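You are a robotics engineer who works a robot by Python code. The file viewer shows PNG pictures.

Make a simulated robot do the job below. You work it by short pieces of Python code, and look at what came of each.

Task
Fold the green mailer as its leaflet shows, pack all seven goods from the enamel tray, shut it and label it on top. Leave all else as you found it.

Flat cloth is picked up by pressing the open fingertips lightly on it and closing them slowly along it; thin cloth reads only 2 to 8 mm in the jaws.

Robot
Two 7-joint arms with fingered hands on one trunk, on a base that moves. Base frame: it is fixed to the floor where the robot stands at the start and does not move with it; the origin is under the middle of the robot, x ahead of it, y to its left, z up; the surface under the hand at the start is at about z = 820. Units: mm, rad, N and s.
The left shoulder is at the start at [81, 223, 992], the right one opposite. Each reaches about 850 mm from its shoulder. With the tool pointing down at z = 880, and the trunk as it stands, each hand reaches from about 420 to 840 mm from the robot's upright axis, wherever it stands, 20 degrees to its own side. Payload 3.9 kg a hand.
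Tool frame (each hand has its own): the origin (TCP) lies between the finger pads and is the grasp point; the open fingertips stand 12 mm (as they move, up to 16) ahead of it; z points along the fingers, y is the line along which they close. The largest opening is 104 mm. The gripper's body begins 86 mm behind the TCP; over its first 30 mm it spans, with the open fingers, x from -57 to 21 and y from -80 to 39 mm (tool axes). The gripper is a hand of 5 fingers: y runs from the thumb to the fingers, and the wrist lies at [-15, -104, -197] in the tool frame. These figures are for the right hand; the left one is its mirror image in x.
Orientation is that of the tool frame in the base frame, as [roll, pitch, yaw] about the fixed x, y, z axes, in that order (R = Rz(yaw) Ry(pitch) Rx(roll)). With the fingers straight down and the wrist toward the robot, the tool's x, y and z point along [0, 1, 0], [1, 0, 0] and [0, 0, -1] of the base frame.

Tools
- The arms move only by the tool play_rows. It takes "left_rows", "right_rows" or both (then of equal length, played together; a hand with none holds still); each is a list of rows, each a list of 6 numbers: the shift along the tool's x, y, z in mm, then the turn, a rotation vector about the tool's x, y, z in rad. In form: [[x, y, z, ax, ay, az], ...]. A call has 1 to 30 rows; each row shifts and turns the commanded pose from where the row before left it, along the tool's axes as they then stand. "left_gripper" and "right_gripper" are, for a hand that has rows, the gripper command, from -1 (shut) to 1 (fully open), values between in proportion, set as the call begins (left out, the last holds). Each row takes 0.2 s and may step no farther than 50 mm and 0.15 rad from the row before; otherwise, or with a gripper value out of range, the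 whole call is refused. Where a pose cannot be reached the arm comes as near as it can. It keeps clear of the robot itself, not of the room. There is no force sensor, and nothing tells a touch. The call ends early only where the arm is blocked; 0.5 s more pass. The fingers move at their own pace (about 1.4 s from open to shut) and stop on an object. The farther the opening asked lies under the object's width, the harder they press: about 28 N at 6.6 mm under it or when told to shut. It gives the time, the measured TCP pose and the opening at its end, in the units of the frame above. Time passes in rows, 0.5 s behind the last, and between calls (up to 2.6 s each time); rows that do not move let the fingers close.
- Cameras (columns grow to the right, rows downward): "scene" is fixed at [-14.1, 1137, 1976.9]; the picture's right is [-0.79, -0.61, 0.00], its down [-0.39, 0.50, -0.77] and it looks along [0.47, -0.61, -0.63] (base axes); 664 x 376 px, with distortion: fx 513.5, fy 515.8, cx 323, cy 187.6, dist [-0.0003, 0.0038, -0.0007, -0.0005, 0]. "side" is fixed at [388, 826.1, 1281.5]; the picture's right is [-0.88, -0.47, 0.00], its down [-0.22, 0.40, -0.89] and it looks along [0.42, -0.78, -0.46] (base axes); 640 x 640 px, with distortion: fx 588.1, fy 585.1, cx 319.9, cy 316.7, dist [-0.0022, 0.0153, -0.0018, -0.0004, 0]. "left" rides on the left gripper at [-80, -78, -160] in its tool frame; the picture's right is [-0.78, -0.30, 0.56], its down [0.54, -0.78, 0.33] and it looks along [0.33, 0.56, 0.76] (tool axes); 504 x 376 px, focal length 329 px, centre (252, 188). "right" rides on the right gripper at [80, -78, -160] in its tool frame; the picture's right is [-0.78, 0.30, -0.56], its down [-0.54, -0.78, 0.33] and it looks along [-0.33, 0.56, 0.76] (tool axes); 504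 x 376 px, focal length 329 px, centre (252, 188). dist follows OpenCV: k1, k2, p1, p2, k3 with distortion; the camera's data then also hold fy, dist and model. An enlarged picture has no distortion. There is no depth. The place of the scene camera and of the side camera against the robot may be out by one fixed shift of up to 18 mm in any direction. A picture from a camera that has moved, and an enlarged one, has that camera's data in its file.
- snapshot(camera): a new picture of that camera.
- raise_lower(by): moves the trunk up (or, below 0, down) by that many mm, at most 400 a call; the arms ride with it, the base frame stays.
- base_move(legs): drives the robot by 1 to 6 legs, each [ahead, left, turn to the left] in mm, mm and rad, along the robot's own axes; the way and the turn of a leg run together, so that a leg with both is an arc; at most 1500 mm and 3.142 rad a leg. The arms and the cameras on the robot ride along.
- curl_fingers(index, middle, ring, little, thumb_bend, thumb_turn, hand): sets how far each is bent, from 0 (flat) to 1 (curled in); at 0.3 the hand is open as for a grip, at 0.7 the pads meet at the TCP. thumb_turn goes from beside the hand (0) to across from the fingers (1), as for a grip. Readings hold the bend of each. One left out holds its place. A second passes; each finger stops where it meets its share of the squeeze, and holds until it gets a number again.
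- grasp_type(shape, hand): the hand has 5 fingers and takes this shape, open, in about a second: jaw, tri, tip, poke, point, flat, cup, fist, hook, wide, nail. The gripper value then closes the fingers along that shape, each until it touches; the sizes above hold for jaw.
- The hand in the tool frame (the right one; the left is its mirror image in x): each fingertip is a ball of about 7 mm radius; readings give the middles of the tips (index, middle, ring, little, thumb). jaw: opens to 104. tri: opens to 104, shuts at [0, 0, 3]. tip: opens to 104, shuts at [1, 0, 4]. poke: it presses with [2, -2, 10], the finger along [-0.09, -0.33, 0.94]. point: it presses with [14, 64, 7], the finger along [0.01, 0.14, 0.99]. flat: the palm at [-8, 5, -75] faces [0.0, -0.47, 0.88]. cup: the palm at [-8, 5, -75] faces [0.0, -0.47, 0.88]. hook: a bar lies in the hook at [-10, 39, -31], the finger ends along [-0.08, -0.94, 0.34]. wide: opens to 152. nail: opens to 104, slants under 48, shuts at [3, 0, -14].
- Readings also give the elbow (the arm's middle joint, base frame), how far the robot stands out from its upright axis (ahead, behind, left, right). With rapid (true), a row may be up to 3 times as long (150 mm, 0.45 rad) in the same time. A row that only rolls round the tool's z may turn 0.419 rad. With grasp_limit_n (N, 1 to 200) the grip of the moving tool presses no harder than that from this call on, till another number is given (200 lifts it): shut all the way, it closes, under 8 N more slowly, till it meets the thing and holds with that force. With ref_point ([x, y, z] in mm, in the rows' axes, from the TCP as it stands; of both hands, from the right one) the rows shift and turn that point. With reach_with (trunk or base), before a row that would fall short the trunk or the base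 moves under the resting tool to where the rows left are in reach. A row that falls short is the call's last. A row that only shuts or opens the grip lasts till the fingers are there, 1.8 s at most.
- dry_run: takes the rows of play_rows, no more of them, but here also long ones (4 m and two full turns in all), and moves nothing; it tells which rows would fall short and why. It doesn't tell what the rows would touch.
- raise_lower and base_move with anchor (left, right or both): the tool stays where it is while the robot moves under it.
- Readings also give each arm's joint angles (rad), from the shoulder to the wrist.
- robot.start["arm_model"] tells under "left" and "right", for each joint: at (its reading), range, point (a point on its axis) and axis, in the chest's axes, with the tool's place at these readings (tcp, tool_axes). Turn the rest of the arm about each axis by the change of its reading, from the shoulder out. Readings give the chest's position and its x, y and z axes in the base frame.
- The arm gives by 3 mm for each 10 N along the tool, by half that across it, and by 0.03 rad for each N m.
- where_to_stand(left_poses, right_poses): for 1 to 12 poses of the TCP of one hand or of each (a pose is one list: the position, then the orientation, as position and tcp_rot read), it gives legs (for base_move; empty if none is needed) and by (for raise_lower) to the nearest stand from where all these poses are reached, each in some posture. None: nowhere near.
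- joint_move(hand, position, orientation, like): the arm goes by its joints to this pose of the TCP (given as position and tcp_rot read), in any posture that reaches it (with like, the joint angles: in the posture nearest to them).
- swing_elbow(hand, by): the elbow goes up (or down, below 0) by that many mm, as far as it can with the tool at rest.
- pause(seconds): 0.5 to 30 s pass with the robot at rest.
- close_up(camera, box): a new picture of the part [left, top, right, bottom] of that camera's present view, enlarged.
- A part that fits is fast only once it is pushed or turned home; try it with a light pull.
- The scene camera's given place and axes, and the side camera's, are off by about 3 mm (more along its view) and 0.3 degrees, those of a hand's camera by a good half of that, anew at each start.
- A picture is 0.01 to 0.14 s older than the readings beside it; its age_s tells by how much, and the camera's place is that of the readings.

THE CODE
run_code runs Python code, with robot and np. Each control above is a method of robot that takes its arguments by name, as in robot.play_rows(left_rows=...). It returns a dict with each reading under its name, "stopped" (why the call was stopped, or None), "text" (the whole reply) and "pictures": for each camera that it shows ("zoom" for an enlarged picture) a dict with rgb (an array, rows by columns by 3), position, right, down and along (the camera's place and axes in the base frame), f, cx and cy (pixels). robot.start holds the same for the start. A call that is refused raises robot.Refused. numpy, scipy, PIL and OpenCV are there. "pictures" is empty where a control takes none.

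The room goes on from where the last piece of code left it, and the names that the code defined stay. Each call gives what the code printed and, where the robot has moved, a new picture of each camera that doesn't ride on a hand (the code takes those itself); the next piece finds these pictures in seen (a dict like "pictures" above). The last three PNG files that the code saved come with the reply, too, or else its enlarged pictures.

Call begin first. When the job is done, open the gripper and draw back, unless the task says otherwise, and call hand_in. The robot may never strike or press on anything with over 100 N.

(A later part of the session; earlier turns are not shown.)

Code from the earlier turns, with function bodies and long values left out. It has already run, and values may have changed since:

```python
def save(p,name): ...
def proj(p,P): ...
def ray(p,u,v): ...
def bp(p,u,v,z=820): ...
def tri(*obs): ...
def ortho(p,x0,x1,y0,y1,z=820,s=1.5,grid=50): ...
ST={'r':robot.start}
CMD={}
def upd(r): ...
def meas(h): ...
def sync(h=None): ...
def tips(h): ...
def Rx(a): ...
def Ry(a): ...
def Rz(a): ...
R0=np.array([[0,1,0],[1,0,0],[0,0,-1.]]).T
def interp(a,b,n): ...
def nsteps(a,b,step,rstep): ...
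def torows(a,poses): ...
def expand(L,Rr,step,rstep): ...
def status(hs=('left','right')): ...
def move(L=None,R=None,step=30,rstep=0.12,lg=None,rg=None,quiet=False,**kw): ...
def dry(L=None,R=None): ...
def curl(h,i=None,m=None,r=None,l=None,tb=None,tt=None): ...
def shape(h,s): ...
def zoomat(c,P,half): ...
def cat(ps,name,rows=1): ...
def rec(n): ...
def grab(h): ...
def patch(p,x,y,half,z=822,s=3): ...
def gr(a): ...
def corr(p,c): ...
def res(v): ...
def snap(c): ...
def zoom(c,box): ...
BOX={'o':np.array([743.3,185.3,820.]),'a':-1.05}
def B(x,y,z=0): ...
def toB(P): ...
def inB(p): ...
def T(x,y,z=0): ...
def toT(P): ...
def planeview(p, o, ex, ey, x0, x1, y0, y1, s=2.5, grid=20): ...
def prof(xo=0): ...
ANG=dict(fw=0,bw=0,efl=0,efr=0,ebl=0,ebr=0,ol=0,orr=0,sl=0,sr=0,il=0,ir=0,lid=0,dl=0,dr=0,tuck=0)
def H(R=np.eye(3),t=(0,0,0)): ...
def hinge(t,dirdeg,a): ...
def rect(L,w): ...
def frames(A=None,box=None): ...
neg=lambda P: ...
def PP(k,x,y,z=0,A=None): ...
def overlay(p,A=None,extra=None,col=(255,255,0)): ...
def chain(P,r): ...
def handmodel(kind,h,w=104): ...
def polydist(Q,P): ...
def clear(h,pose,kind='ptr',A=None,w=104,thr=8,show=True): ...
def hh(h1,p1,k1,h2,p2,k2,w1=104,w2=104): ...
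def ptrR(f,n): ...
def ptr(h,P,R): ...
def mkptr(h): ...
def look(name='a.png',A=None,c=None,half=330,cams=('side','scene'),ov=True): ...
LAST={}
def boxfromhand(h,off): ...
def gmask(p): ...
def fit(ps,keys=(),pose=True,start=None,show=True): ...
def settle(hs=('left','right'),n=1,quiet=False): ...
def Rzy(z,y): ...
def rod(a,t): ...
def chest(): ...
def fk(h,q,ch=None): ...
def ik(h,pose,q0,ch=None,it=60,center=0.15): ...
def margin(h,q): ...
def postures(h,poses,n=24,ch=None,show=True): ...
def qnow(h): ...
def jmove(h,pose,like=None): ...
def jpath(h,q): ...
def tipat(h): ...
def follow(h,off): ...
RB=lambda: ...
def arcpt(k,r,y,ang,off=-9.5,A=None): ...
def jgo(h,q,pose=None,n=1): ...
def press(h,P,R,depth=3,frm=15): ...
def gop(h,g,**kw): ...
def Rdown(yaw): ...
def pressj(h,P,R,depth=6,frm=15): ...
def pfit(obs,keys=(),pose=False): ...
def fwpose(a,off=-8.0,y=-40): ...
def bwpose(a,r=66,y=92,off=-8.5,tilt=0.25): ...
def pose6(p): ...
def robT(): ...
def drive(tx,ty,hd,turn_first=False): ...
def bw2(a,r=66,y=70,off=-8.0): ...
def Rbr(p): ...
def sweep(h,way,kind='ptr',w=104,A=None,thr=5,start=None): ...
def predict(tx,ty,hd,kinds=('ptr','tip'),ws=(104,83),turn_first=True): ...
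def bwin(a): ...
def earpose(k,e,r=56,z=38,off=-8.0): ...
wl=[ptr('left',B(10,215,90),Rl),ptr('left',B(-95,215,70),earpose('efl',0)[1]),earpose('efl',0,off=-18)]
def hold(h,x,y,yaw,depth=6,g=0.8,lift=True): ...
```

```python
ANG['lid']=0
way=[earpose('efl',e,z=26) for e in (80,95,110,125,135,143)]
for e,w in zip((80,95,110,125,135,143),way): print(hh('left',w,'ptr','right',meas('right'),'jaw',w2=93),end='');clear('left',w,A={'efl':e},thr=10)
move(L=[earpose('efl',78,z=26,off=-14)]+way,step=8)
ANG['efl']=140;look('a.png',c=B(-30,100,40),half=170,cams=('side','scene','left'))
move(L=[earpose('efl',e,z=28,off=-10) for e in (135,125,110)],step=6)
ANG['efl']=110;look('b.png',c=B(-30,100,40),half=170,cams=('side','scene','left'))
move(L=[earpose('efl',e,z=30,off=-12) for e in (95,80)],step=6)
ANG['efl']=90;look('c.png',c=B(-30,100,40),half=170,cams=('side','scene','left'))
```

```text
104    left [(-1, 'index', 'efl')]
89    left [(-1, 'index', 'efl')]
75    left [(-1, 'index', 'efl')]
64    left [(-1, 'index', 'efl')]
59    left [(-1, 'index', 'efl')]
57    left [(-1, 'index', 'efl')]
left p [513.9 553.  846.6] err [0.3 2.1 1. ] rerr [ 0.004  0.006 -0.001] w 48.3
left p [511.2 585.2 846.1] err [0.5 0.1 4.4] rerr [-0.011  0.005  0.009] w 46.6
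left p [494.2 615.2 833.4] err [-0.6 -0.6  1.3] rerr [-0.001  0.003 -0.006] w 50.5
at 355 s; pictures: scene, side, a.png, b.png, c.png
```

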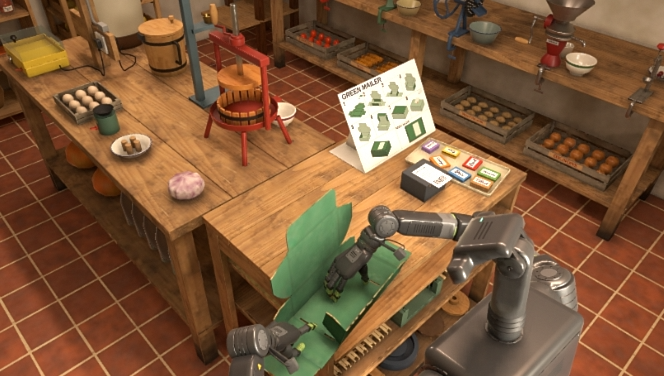

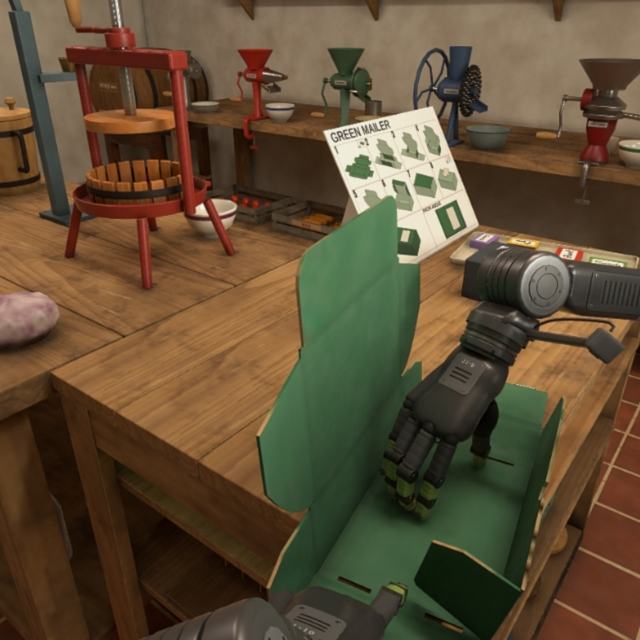

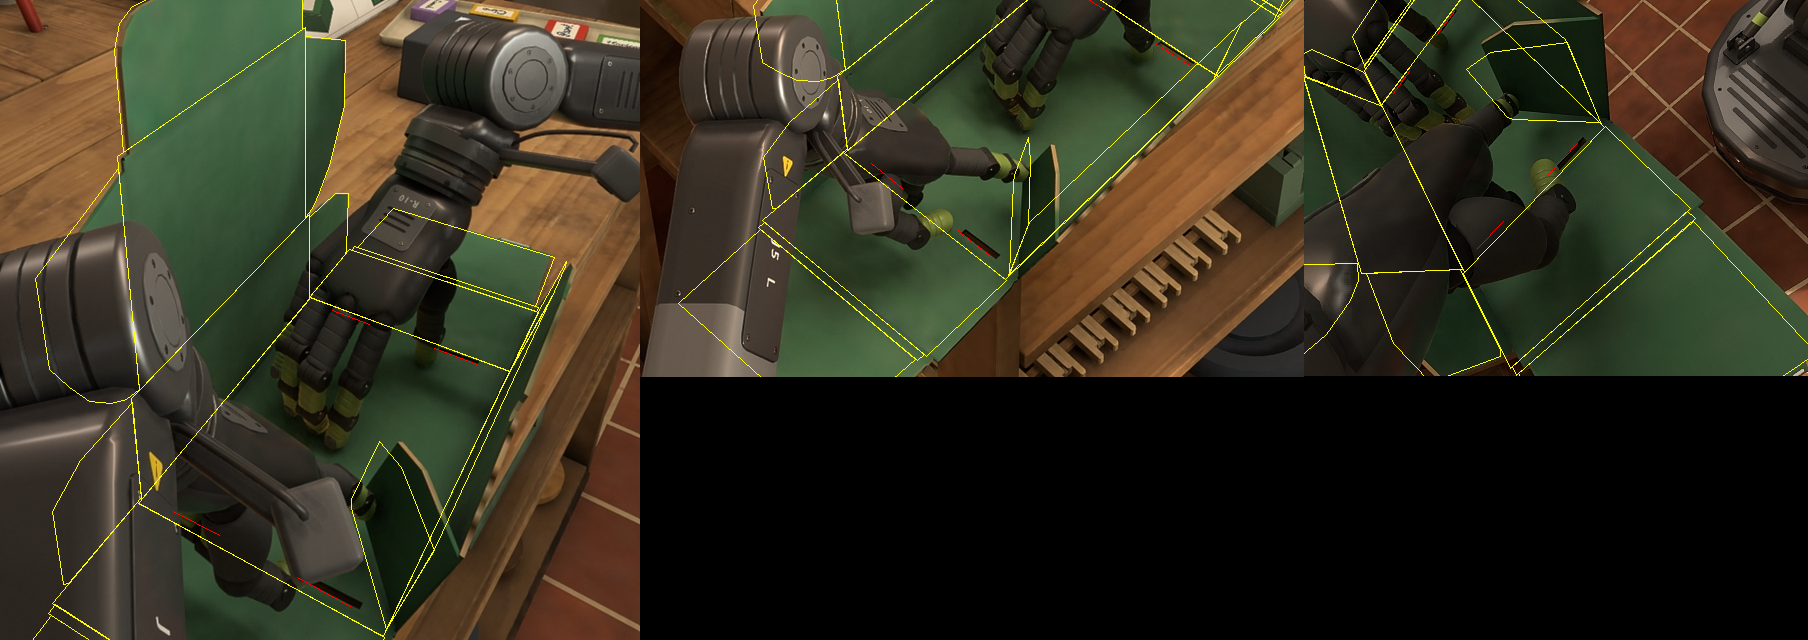

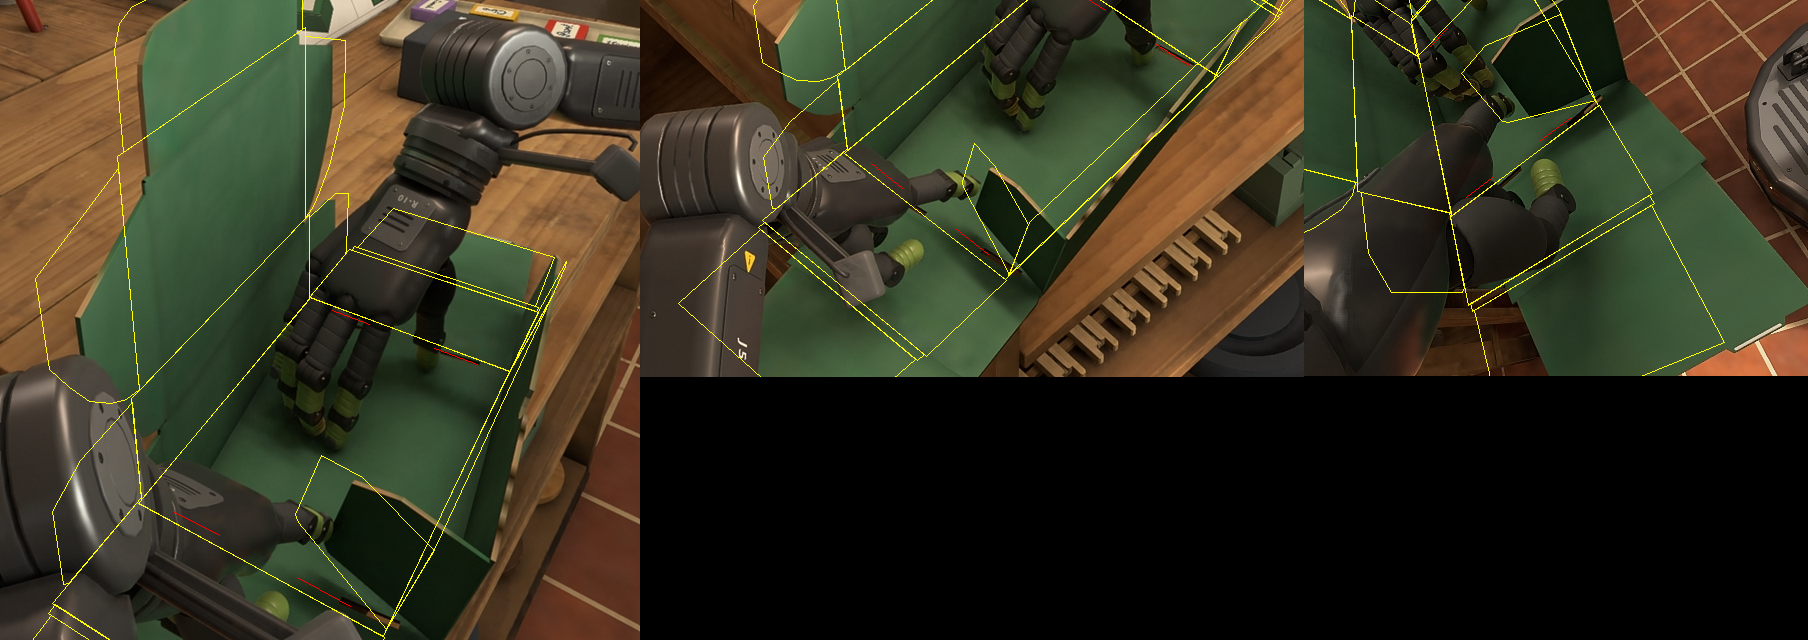

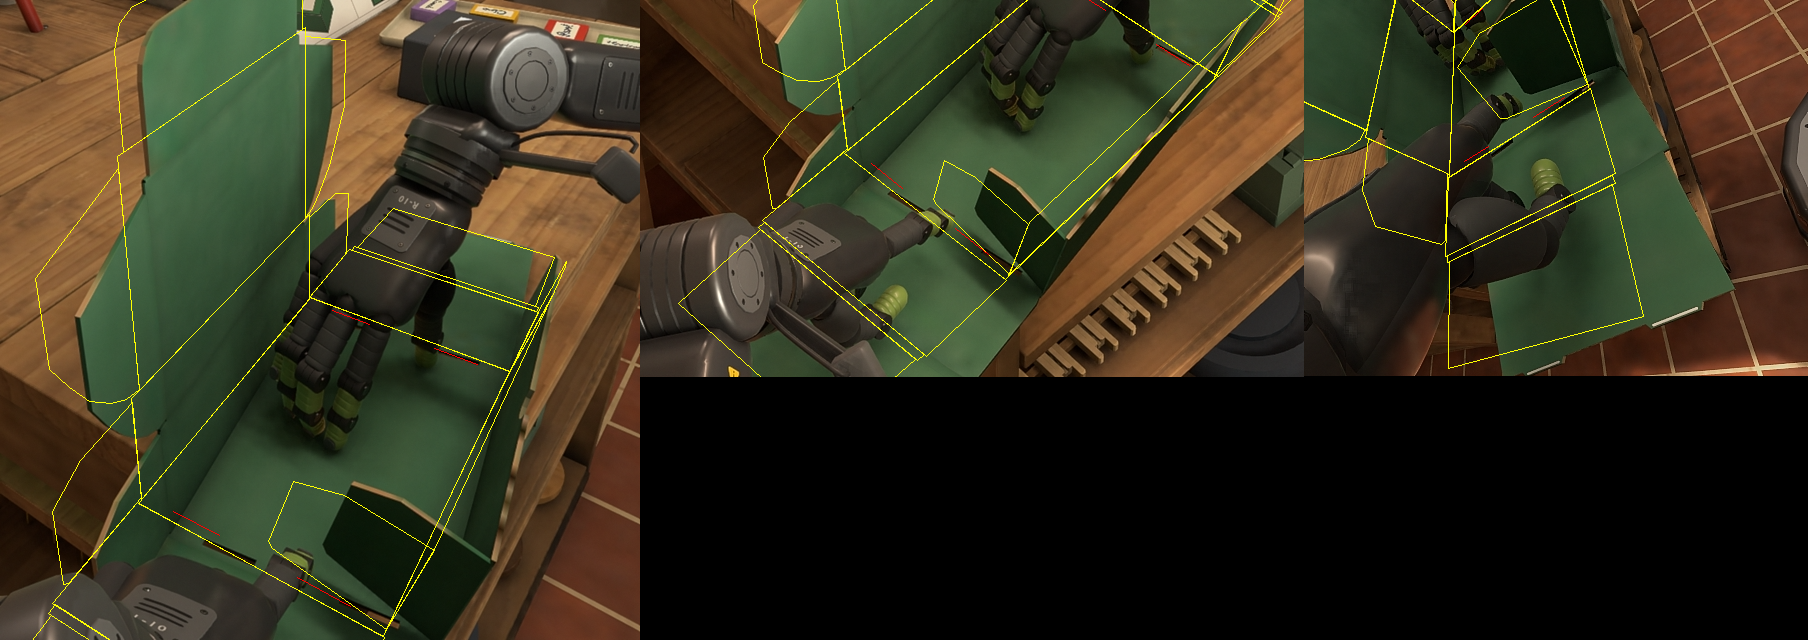

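```python
BOX['a']+=7;BOX['o']+=[-11,3,0];ANG.update(fw=72,efl=98)
move(L=[ptr('left',B(-20,200,70),RB()@ptrR([0.25,-.85,-.45],[0,0,1]))],step=15)
look('a.png',c=B(0,0,60),half=260,cams=('side','scene','right'));fit([LAST['side'],LAST['scene']],keys=('bw','fw'))
cat([overlay(LAST[k]) for k in('side','scene','right')],'a.png')
print(toB(tips('right')).round(1),toT(tips('right')).round(1))
```

```text
left p [454.9 674.  850.9] err [0.6 0.1 1.9] rerr [ 0.001  0.003 -0.006] w 50.5
box [497.1 386.6 820. ] 1.6 T [ 51.8 -86.9   0. ] {'bw': 86.2, 'fw': 79.2}
[[ 12.4  12.3  11. ]
 [ 28.1   5.5  10.1]
 [ 44.5  -0.2  14. ]
 [ 57.8  -6.3  31. ]
 [-21.7 -92.1   9.9]] [[  61.7  -72.5   11. ]
 [  78.4  -76.3   10.1]
 [  95.5  -78.7   14. ]
 [ 109.8  -82.3   31. ]
 [  47.6 -181.4    9.9]]
at 357 s; pictures: scene, side, a.png
```

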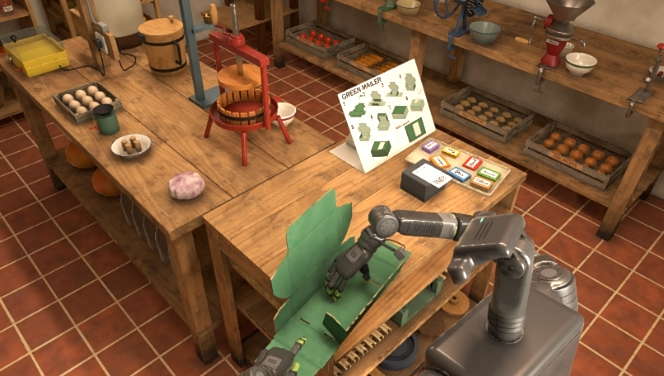

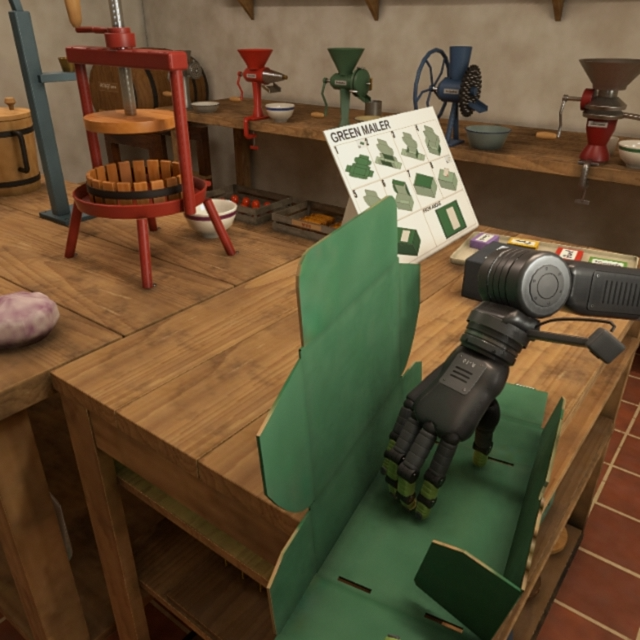

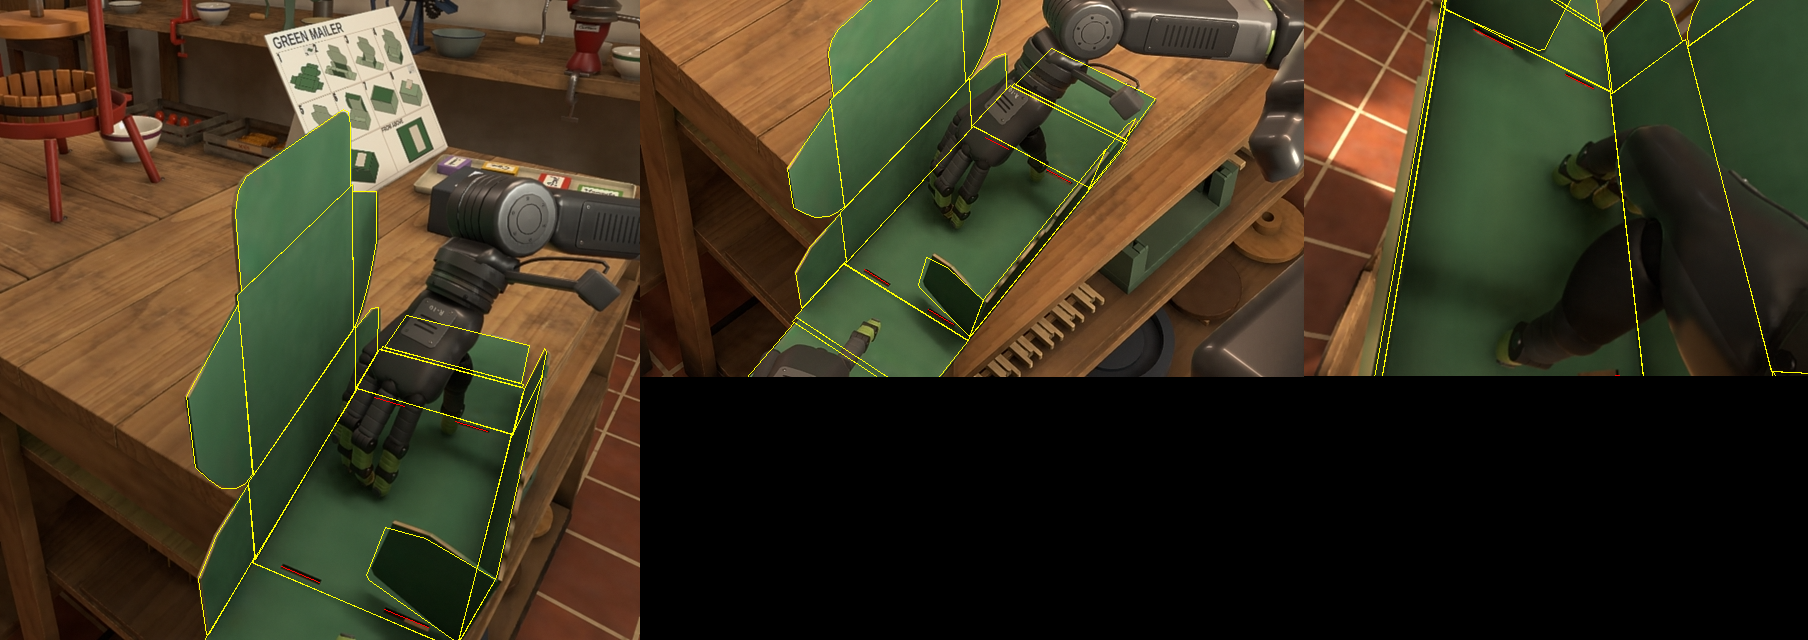

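```python
ANG.update(efl=101,fw=77)
th=tips('right')[4].copy();p,R=CMD['right']
Rt=R@Rx(-4)
p2=(p+R@[0,-53.5,2.5])-Rt@[0,-53.5,2.5]+[0,0,3]
print((Rt@[6,53,3]-R@[6,53,3]))
move(R=[(p2,Rt)],step=5,rstep=.03);print(toB(tips('right')).round(1))
th=tips('right')[4].copy();th[2]=820
Rl=RB()@ptrR([0.65,-0.68,-0.33],[0,0,1])
P0=B(-77-8.5,98,30)
wl=[ptr('left',B(-130,190,60),Rl),ptr('left',B(-115,98,30),Rl),ptr('left',P0,Rl)]
sweep('left',wl,thr=6)
arc=[ptr('left',th+Rz(a)@(P0-th),Rz(a*.7)@Rl) for a in np.linspace(0,-21,6)]
d=dry(L=wl+arc)
if 'every row' in d['text']:
    move(L=wl);move(L=arc,step=7)
    BOX['o']=th+Rz(-21)@(BOX['o']-th);BOX['a']-=21;ANG['fw']=90
    move(L=[(CMD['left'][0]+RB()@[-25,10,0],None)])
    look('a.png',c=B(0,0,60),half=260,cams=('side','scene','right'));fit([LAST['side'],LAST['scene']],keys=('bw','fw'))
    cat([overlay(LAST[k]) for k in('side','scene','right')],'a.png')
```

```text
[0.00966048 0.02674342 3.70515913]
right p [496.5 343.9 836.5] err [-1.8  0.6  2.5] rerr [-0.003  0.002  0.001] w 93.6
[[ 12.4  10.6  17.6]
 [ 28.1   3.8  16.7]
 [ 44.4  -2.   20.5]
 [ 57.5  -9.   37.4]
 [-20.  -92.7  10.3]]
sweep left {('index', 'fw'): (-7, 2), ('index', 'efl'): (1, 2)}
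left hand would fall short: row 1, 2, 3, 4, 5, 6, 7 (row 1: joint 4 at its end (1 is at the shoulder); short by 81.0 mm and 0.262 rad; another posture of the arm reaches the last pose; with reach_with the robot looks for a place from which the rows are in reach)
left fingertips at the last pose, as now bent (base frame): [[481.0, 495.0, 851.0], [445.0, 599.0, 851.0], [456.0, 610.0, 855.0], [466.0, 617.0, 860.0], [444.0, 545.0, 834.0]]
at 358 s; pictures: scene, side
```

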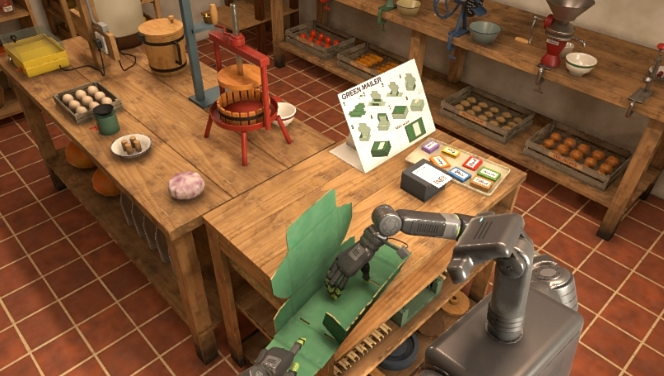

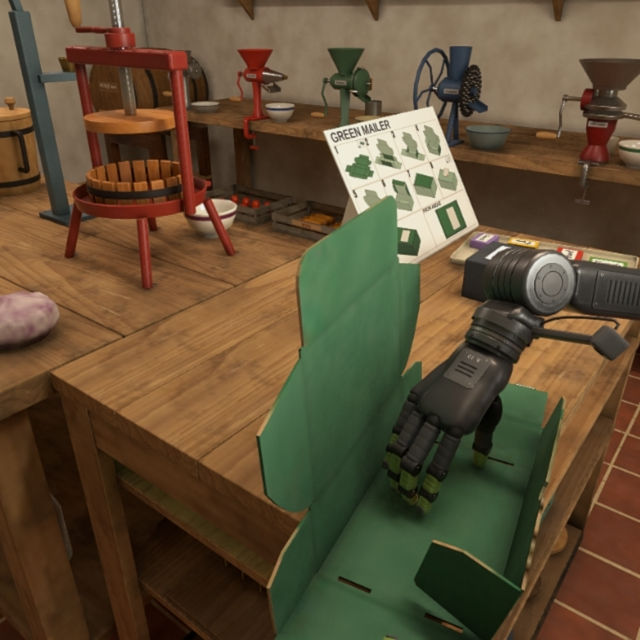

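```python
Rl=RB()@ptrR([0.22,-0.9,-0.36],[0,0,1])
P0=B(-77-8.5,96,36)
wl=[ptr('left',B(-100,175,60),Rl),ptr('left',B(-105,96,36),Rl),ptr('left',P0,Rl)]
sweep('left',wl,thr=6)
arc=[ptr('left',th+Rz(a)@(P0-th),Rz(a*.6)@Rl) for a in np.linspace(0,-21,6)]
d=dry(L=wl+arc)
if 'every row' in d['text']:
    move(L=wl);move(L=arc,step=7)
    BOX['o']=th+Rz(-21)@(BOX['o']-th);BOX['a']-=21;ANG['fw']=90
    move(L=[(CMD['left'][0]+RB()@[-20,10,0],None)])
    look('a.png',c=B(0,0,60),half=260,cams=('side','scene','right'));fit([LAST['side'],LAST['scene']],keys=('bw','fw'))
    cat([overlay(LAST[k]) for k in('side','scene','right')],'a.png')
```

```text
sweep left {('index', 'fw'): (-9, 2), ('index', 'efl'): (-8, 2)}
every row is in reach
left fingertips at the last pose, as now bent (base frame): [[480.0, 492.0, 857.0], [497.0, 601.0, 860.0], [512.0, 606.0, 864.0], [524.0, 607.0, 869.0], [471.0, 555.0, 842.0]]
left p [399.4 564.7 809.6] err [ 1.3 -0.9  3.3] rerr [-0.     0.005 -0.006] w 50.5
left p [488.5 578.3 807.9] err [-0.1 -0.6  1.6] rerr [-0.     0.008 -0.001] w 51.1
left p [473.9 594.8 807.3] err [ 0.8 -0.2  1. ] rerr [-0.001  0.008 -0.001] w 50.3
box [534.5 369.4 820. ] -20.7 T [ 91.5 -98.    0. ] {'bw': 89.4, 'fw': 105.5}
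at 364 s; pictures: scene, side, a.png
```

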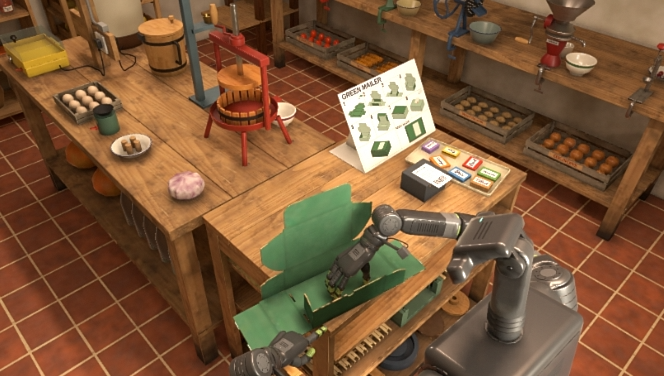

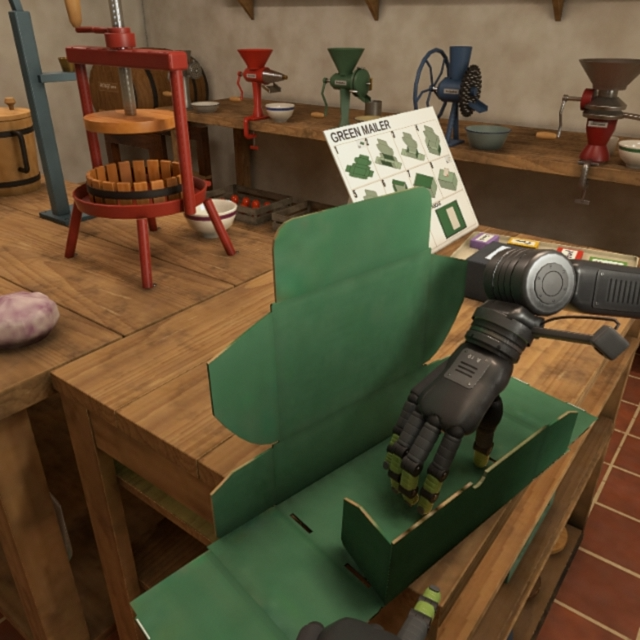

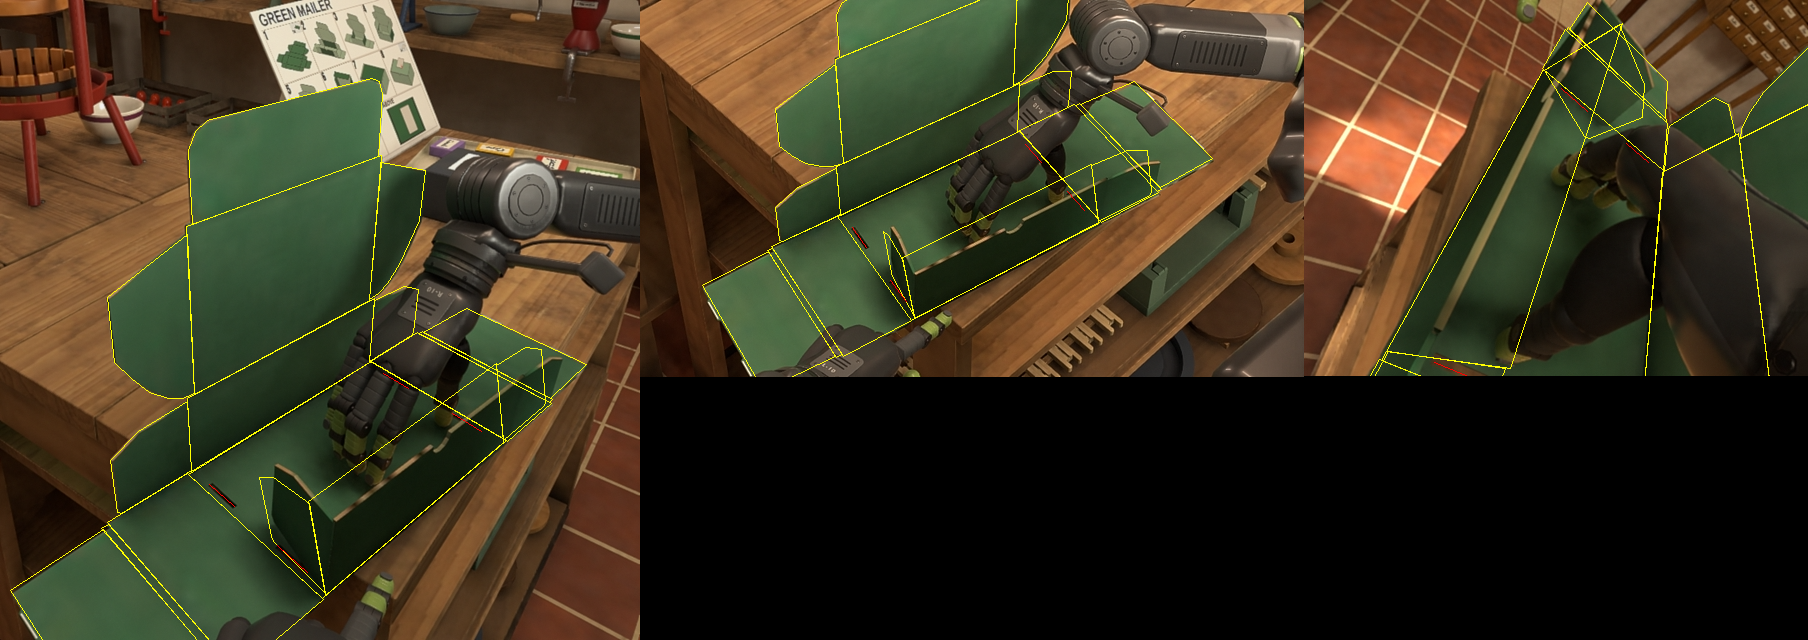

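```python
pfit([(LAST['side'],'fw',(77,-114.5),(336,520)),(LAST['side'],'efl',(72.5,59),(275,466)),(LAST['scene'],'efl',(72.5,59),(893-640,229)),(LAST['scene'],'fw',(77,-114.5),(915-640,273))],('fw','efl'))
hold('right',-5,-42,75,depth=8)
wl=[ptr('left',B(-105,215,70),earpose('ebl',0)[1]),ptr('left',B(60,235,60),earpose('ebl',0)[1]),ptr('left',B(100,215,40),earpose('ebl',0)[1]),earpose('ebl',0,z=30,off=-18)]
sweep('left',wl,thr=8)
es=(0,20,40,60,80,100,115,128,138)
way=[earpose('ebl',e,z=30) for e in es]
for e,w in zip(es,way): print(hh('left',w,'ptr','right',meas('right'),'jaw',w2=93),end='');clear('left',w,A={'ebl':e},thr=8)
d=dry(L=wl+way)
```

```text
box [534.5 369.4 820. ] -20.7 T [ 91.5 -98.    0. ] {'fw': 87.3, 'efl': 101.5} res [-0.4  0.1  0.3 -1.3 -1.8 -2.6  0.3  0.3]
right p [517.1 331.3 833.3] err [ 2.1 -0.6  8. ] rerr [ 0.009 -0.008  0.003] w 92.9
tips [[5.1, 12.7, 11.4], [21.5, 7.8, 10.5], [38.5, 4.2, 14.3], [52.4, -0.4, 31.3], [-16.8, -95.5, 9.2]]
[0.34, 0.34, 0.34, 0.34, 0.34, 0.98]
sweep left {}
155    left [(0, 'index', 'ebl')]
149    left [(0, 'index', 'ebl'), (5, 'thumb', 'il')]
138    left [(-1, 'index', 'ebl')]
122    left [(-1, 'index', 'ebl')]
103    left [(-1, 'index', 'ebl')]
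83    left [(-1, 'index', 'ebl')]
70    left [(-1, 'index', 'ebl')]
60    left [(-1, 'index', 'ebl')]
53    left [(-1, 'index', 'ebl')]
left hand would fall short: row 2, 3, 4, 5, 6 (row 2: joint 4 at its end (1 is at the shoulder); short by 49.0 mm and 0.0 rad; another posture of the arm reaches the last pose; with reach_with the robot looks for a place from which the rows are in reach)
left fingertips at the last pose, as now bent (base frame): [[593.0, 428.0, 852.0], [616.0, 526.0, 899.0], [631.0, 528.0, 905.0], [643.0, 526.0, 910.0], [587.0, 493.0, 864.0]]
at 369 s; pictures: scene, side
```

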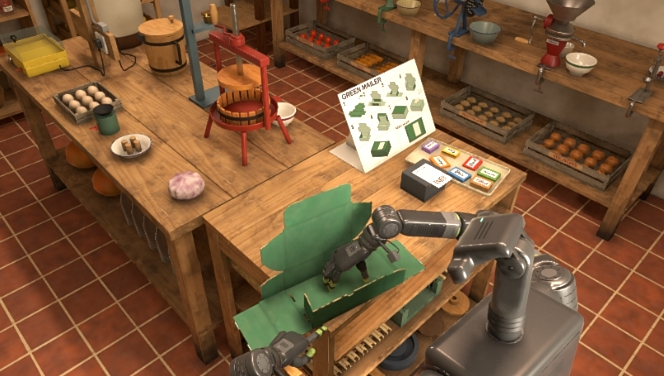

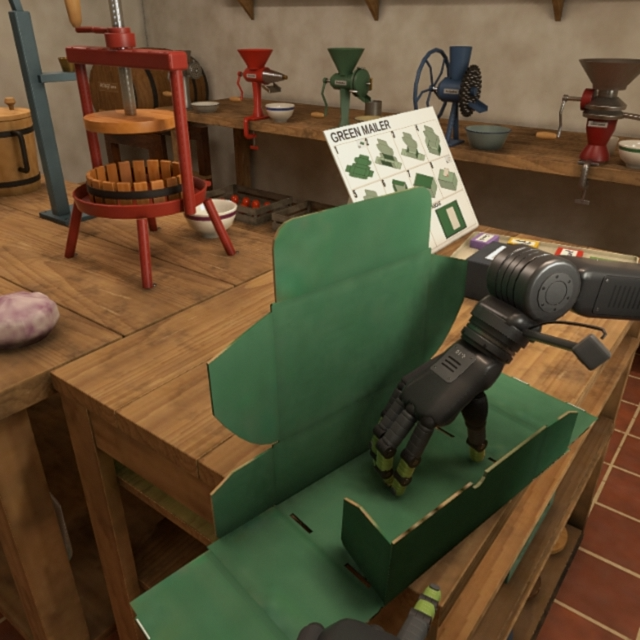

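```python
def drive_a(tx,ty,hd,anchor='both'):
    (x,y),a=robT();d=np.array([tx-x,ty-y,0.]);da=np.radians(hd-a);v=d@Rz((a+hd)/2)
    r=upd(robot.base_move(legs=[[float(v[0]),float(v[1]),float(da)]],anchor=anchor));print('drive',r['stopped'],robT());status();sync()
move(R=[(CMD['right'][0]+[0,0,30],None)],L=[ptr('left',B(-90,200,70),earpose('ebl',0)[1])])
drive_a(-392,-10,-14)
r=upd(robot.raise_lower(by=-30,anchor='both'));status();sync()
d=dry(L=wl[1:]+way)
```

```text
left p [568.7 662.2 844.1] err [ 1.8 -0.1  2.1] rerr [ 0.002  0.002 -0.003] w 51.4
right p [517.1 331.2 857.7] err [ 2.1 -0.7  2.4] rerr [-0.001  0.008  0.002] w 95.0
drive None (array([-395.63025677,   -9.7954036 ]), np.float64(-13.53183290766752))
left p [566.1 664.1 843.5] err [-0.8  1.8  1.5] rerr [0.001 0.004 0.   ] w 51.4
right p [516.1 333.5 858.2] err [1.1 1.6 2.9] rerr [-0.002  0.009  0.002] w 95.0
left p [566.4 664.5 843.8] err [0.3 0.4 0.3] rerr [0. 0. 0.] w 51.4
right p [516.  333.2 858.5] err [-0.1 -0.3  0.3] rerr [-0.    -0.002 -0.   ] w 95.0
every row is in reach
left fingertips at the last pose, as now bent (base frame): [[594.0, 429.0, 851.0], [616.0, 527.0, 899.0], [631.0, 529.0, 904.0], [643.0, 527.0, 909.0], [588.0, 494.0, 863.0]]
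at 375 s; pictures: scene, side
```

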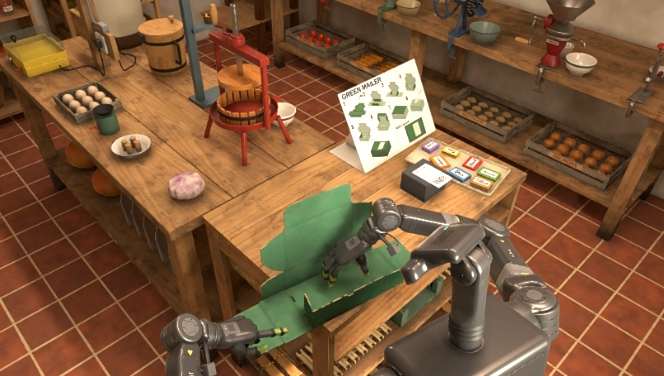

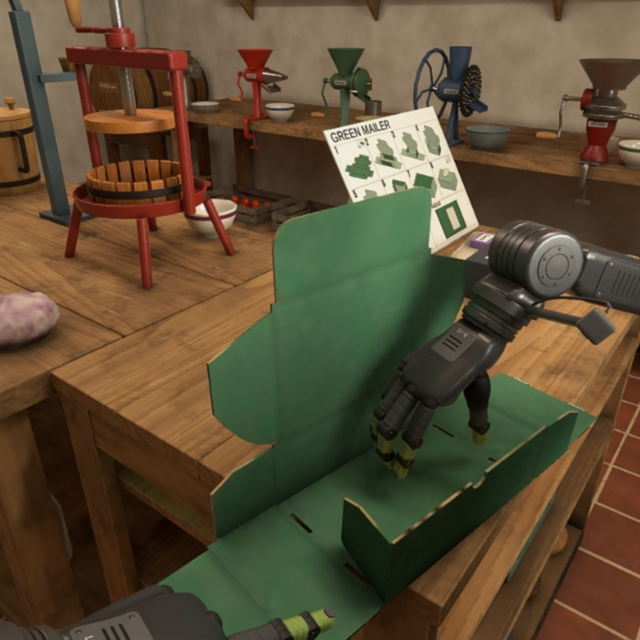

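```python
hold('right',-8,-42,75,depth=8,lift=False)
move(L=wl[1:]);settle('left')
move(L=way[:4],step=8)
ANG['ebl']=58;look('a.png',c=B(30,100,50),half=170,cams=('side','scene','left'))
```

```text
right p [512.  334.9 832.9] err [-0.2  2.   7.6] rerr [ 0.002 -0.016 -0.006] w 93.0
tips [[-0.4, 14.2, 10.9], [16.7, 8.4, 11.2], [32.8, 5.3, 14.2], [46.6, 0.7, 31.4], [-23.6, -94.0, 8.6]]
[0.34, 0.35, 0.34, 0.34, 0.34, 0.98]
left p [730.8 567.9 804.2] err [ 0.9 -1.4  1.3] rerr [ 0.002  0.001 -0.001] w 51.4
left p [727.9 568.7 801.6] err [-2.  -0.6 -1.3] rerr [-0.002 -0.002  0.   ] w 51.4
left p [659.5 581.8 815.6] err [-0.1  1.3  0. ] rerr [-0.005  0.008  0.017] w 55.2
at 384 s; pictures: scene, side, a.png
```

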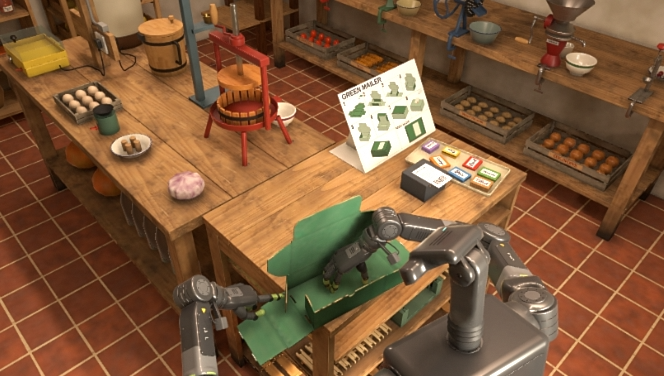

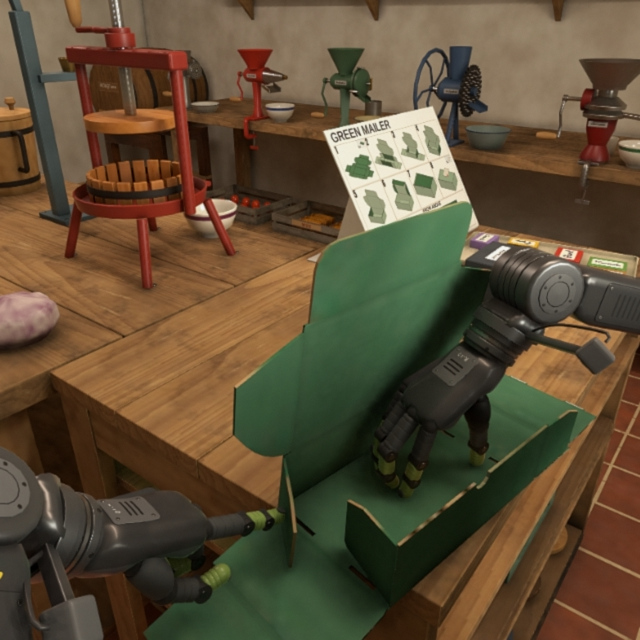

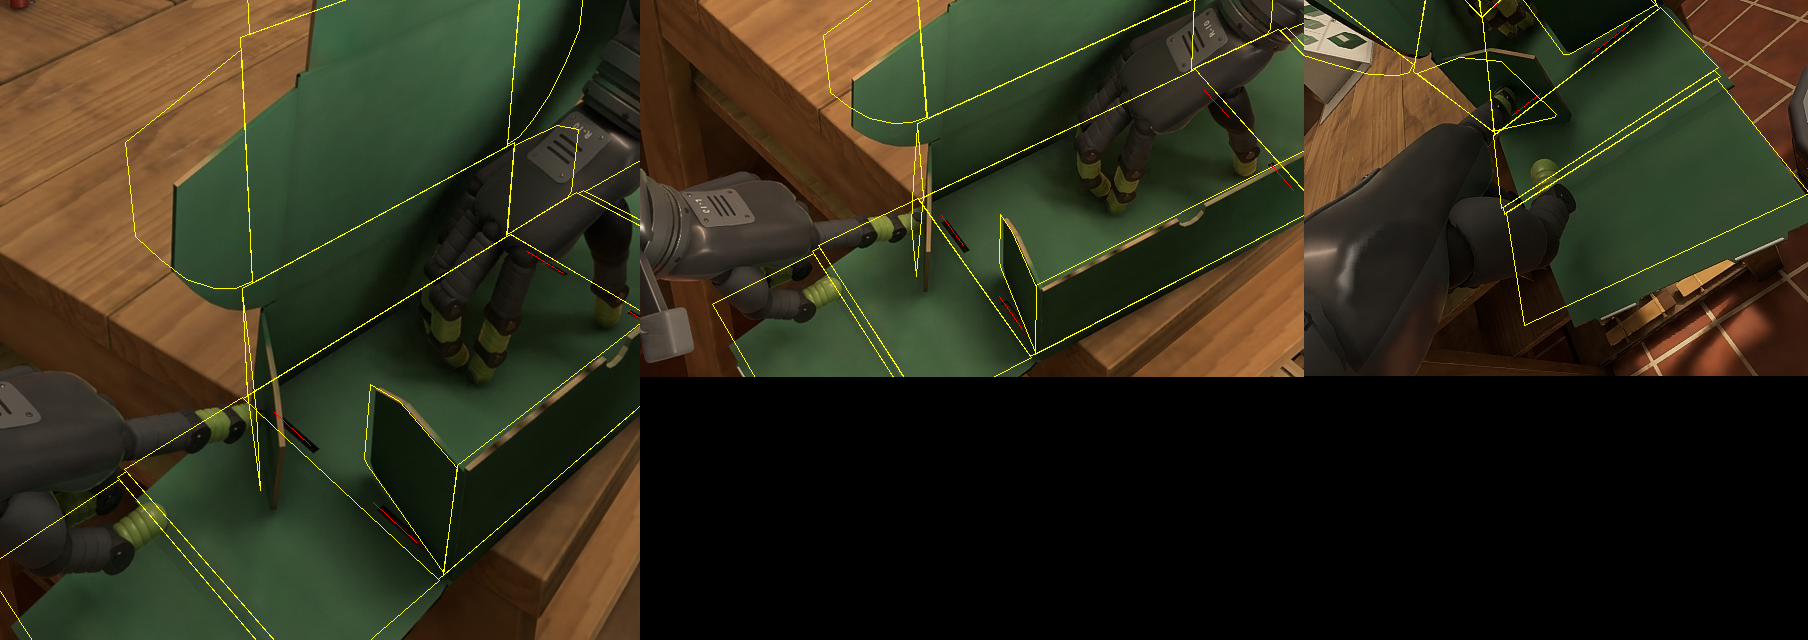

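```python
fit([LAST['side'],LAST['scene']],keys=('bw','ol'))
bw0=ANG['bw'];way2=[]
for e,b in ((65,bw0),(80,97),(95,93),(105,91)):
    ANG['bw']=b;way2.append(earpose('ebl',e,r=58,z=32))
move(L=way2,step=7);print(ST['r']['left_fingertips'][0])
ANG.update(ebl=104,ol=0);look('a.png',c=B(30,100,50),half=170,cams=('side','scene','left'))
```

```text
box [530.7 370.1 820. ] -19.9 T [ 87.6 -97.9   0. ] {'bw': 99.2, 'ol': -10.3}
left p [612.5 559.2 830.1] err [-0.4  1.6 -0.9] rerr [-0.002  0.    -0.001] w 45.0
[-17.1, 90.2, -18.2]
at 389 s; pictures: scene, side, a.png
```

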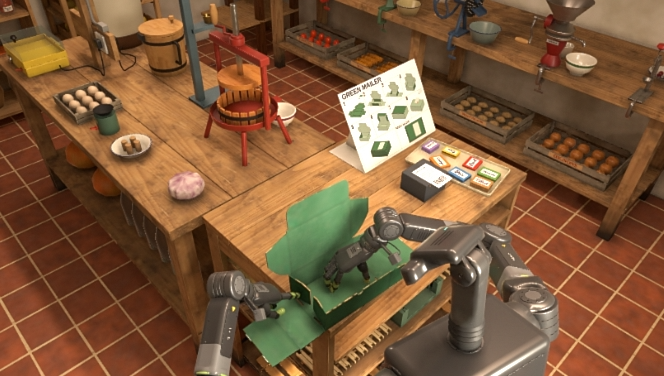

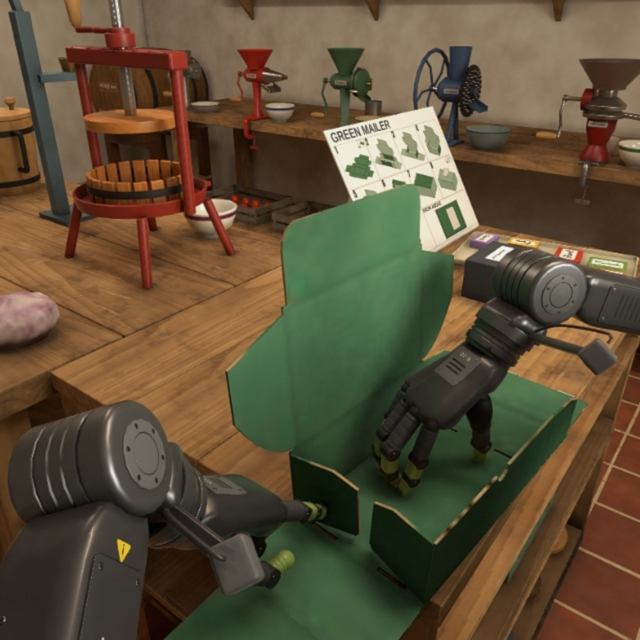

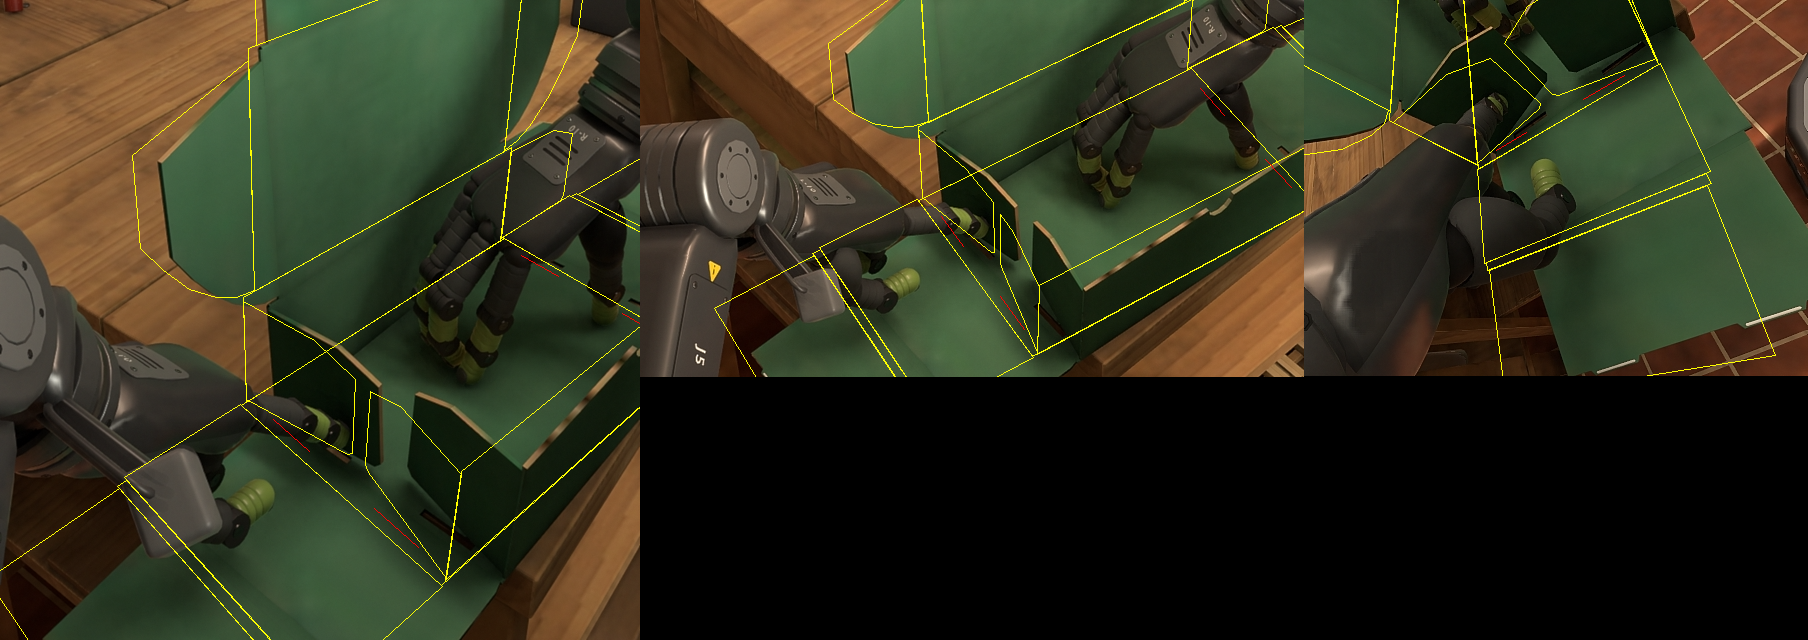

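```python
BOX['a']+=7;BOX['o']+=[-12,0,0]
fit([LAST['side'],LAST['scene']],keys=('bw','ol'))
p,R=CMD['right'];Rt=R@Rx(3)
move(R=[((p+R@[0,-53.5,2.5])-Rt@[0,-53.5,2.5]+[0,0,1.5],Rt)],step=5,rstep=.03);print(toB(tips('right')).round(1),ST['r']['right_bend'])
print(toB(tipat('left')))
ANG['ebl']=100
cat([overlay(LAST[k]) for k in('side','scene','left')],'b.png')
move(L=[earpose('ebl',e,r=58,z=28) for e in (112,122,132,140)],step=6);print(ST['r']['left_fingertips'][0])
ANG['ebl']=138;look('a.png',c=B(30,100,50),half=170,cams=('side','scene','left'))
```

```text
box [519.4 358.5 820. ] -14.0 T [  78.3 -111.1    0. ] {'bw': 86.9, 'ol': -4.5}
right p [512.5 333.8 833. ] err [0.2 0.8 9. ] rerr [ 0.021 -0.026  0.   ] w 91.5
[[ 12.3  23.6   7.9]
 [ 26.2  16.1   9.5]
 [ 45.8  15.   12.5]
 [ 59.2   9.4  29.7]
 [-20.8 -76.9  10.2]] [0.35, 0.38, 0.34, 0.34, 0.35, 0.98]
[ 36.50839187 126.18665689  24.23022381]
left p [571.3 523.  841.8] err [-0.6  1.   0. ] rerr [-0.003 -0.002 -0.002] w 47.5
[-21.2, 92.7, -22.0]
at 394 s; pictures: scene, side, b.png, a.png
```

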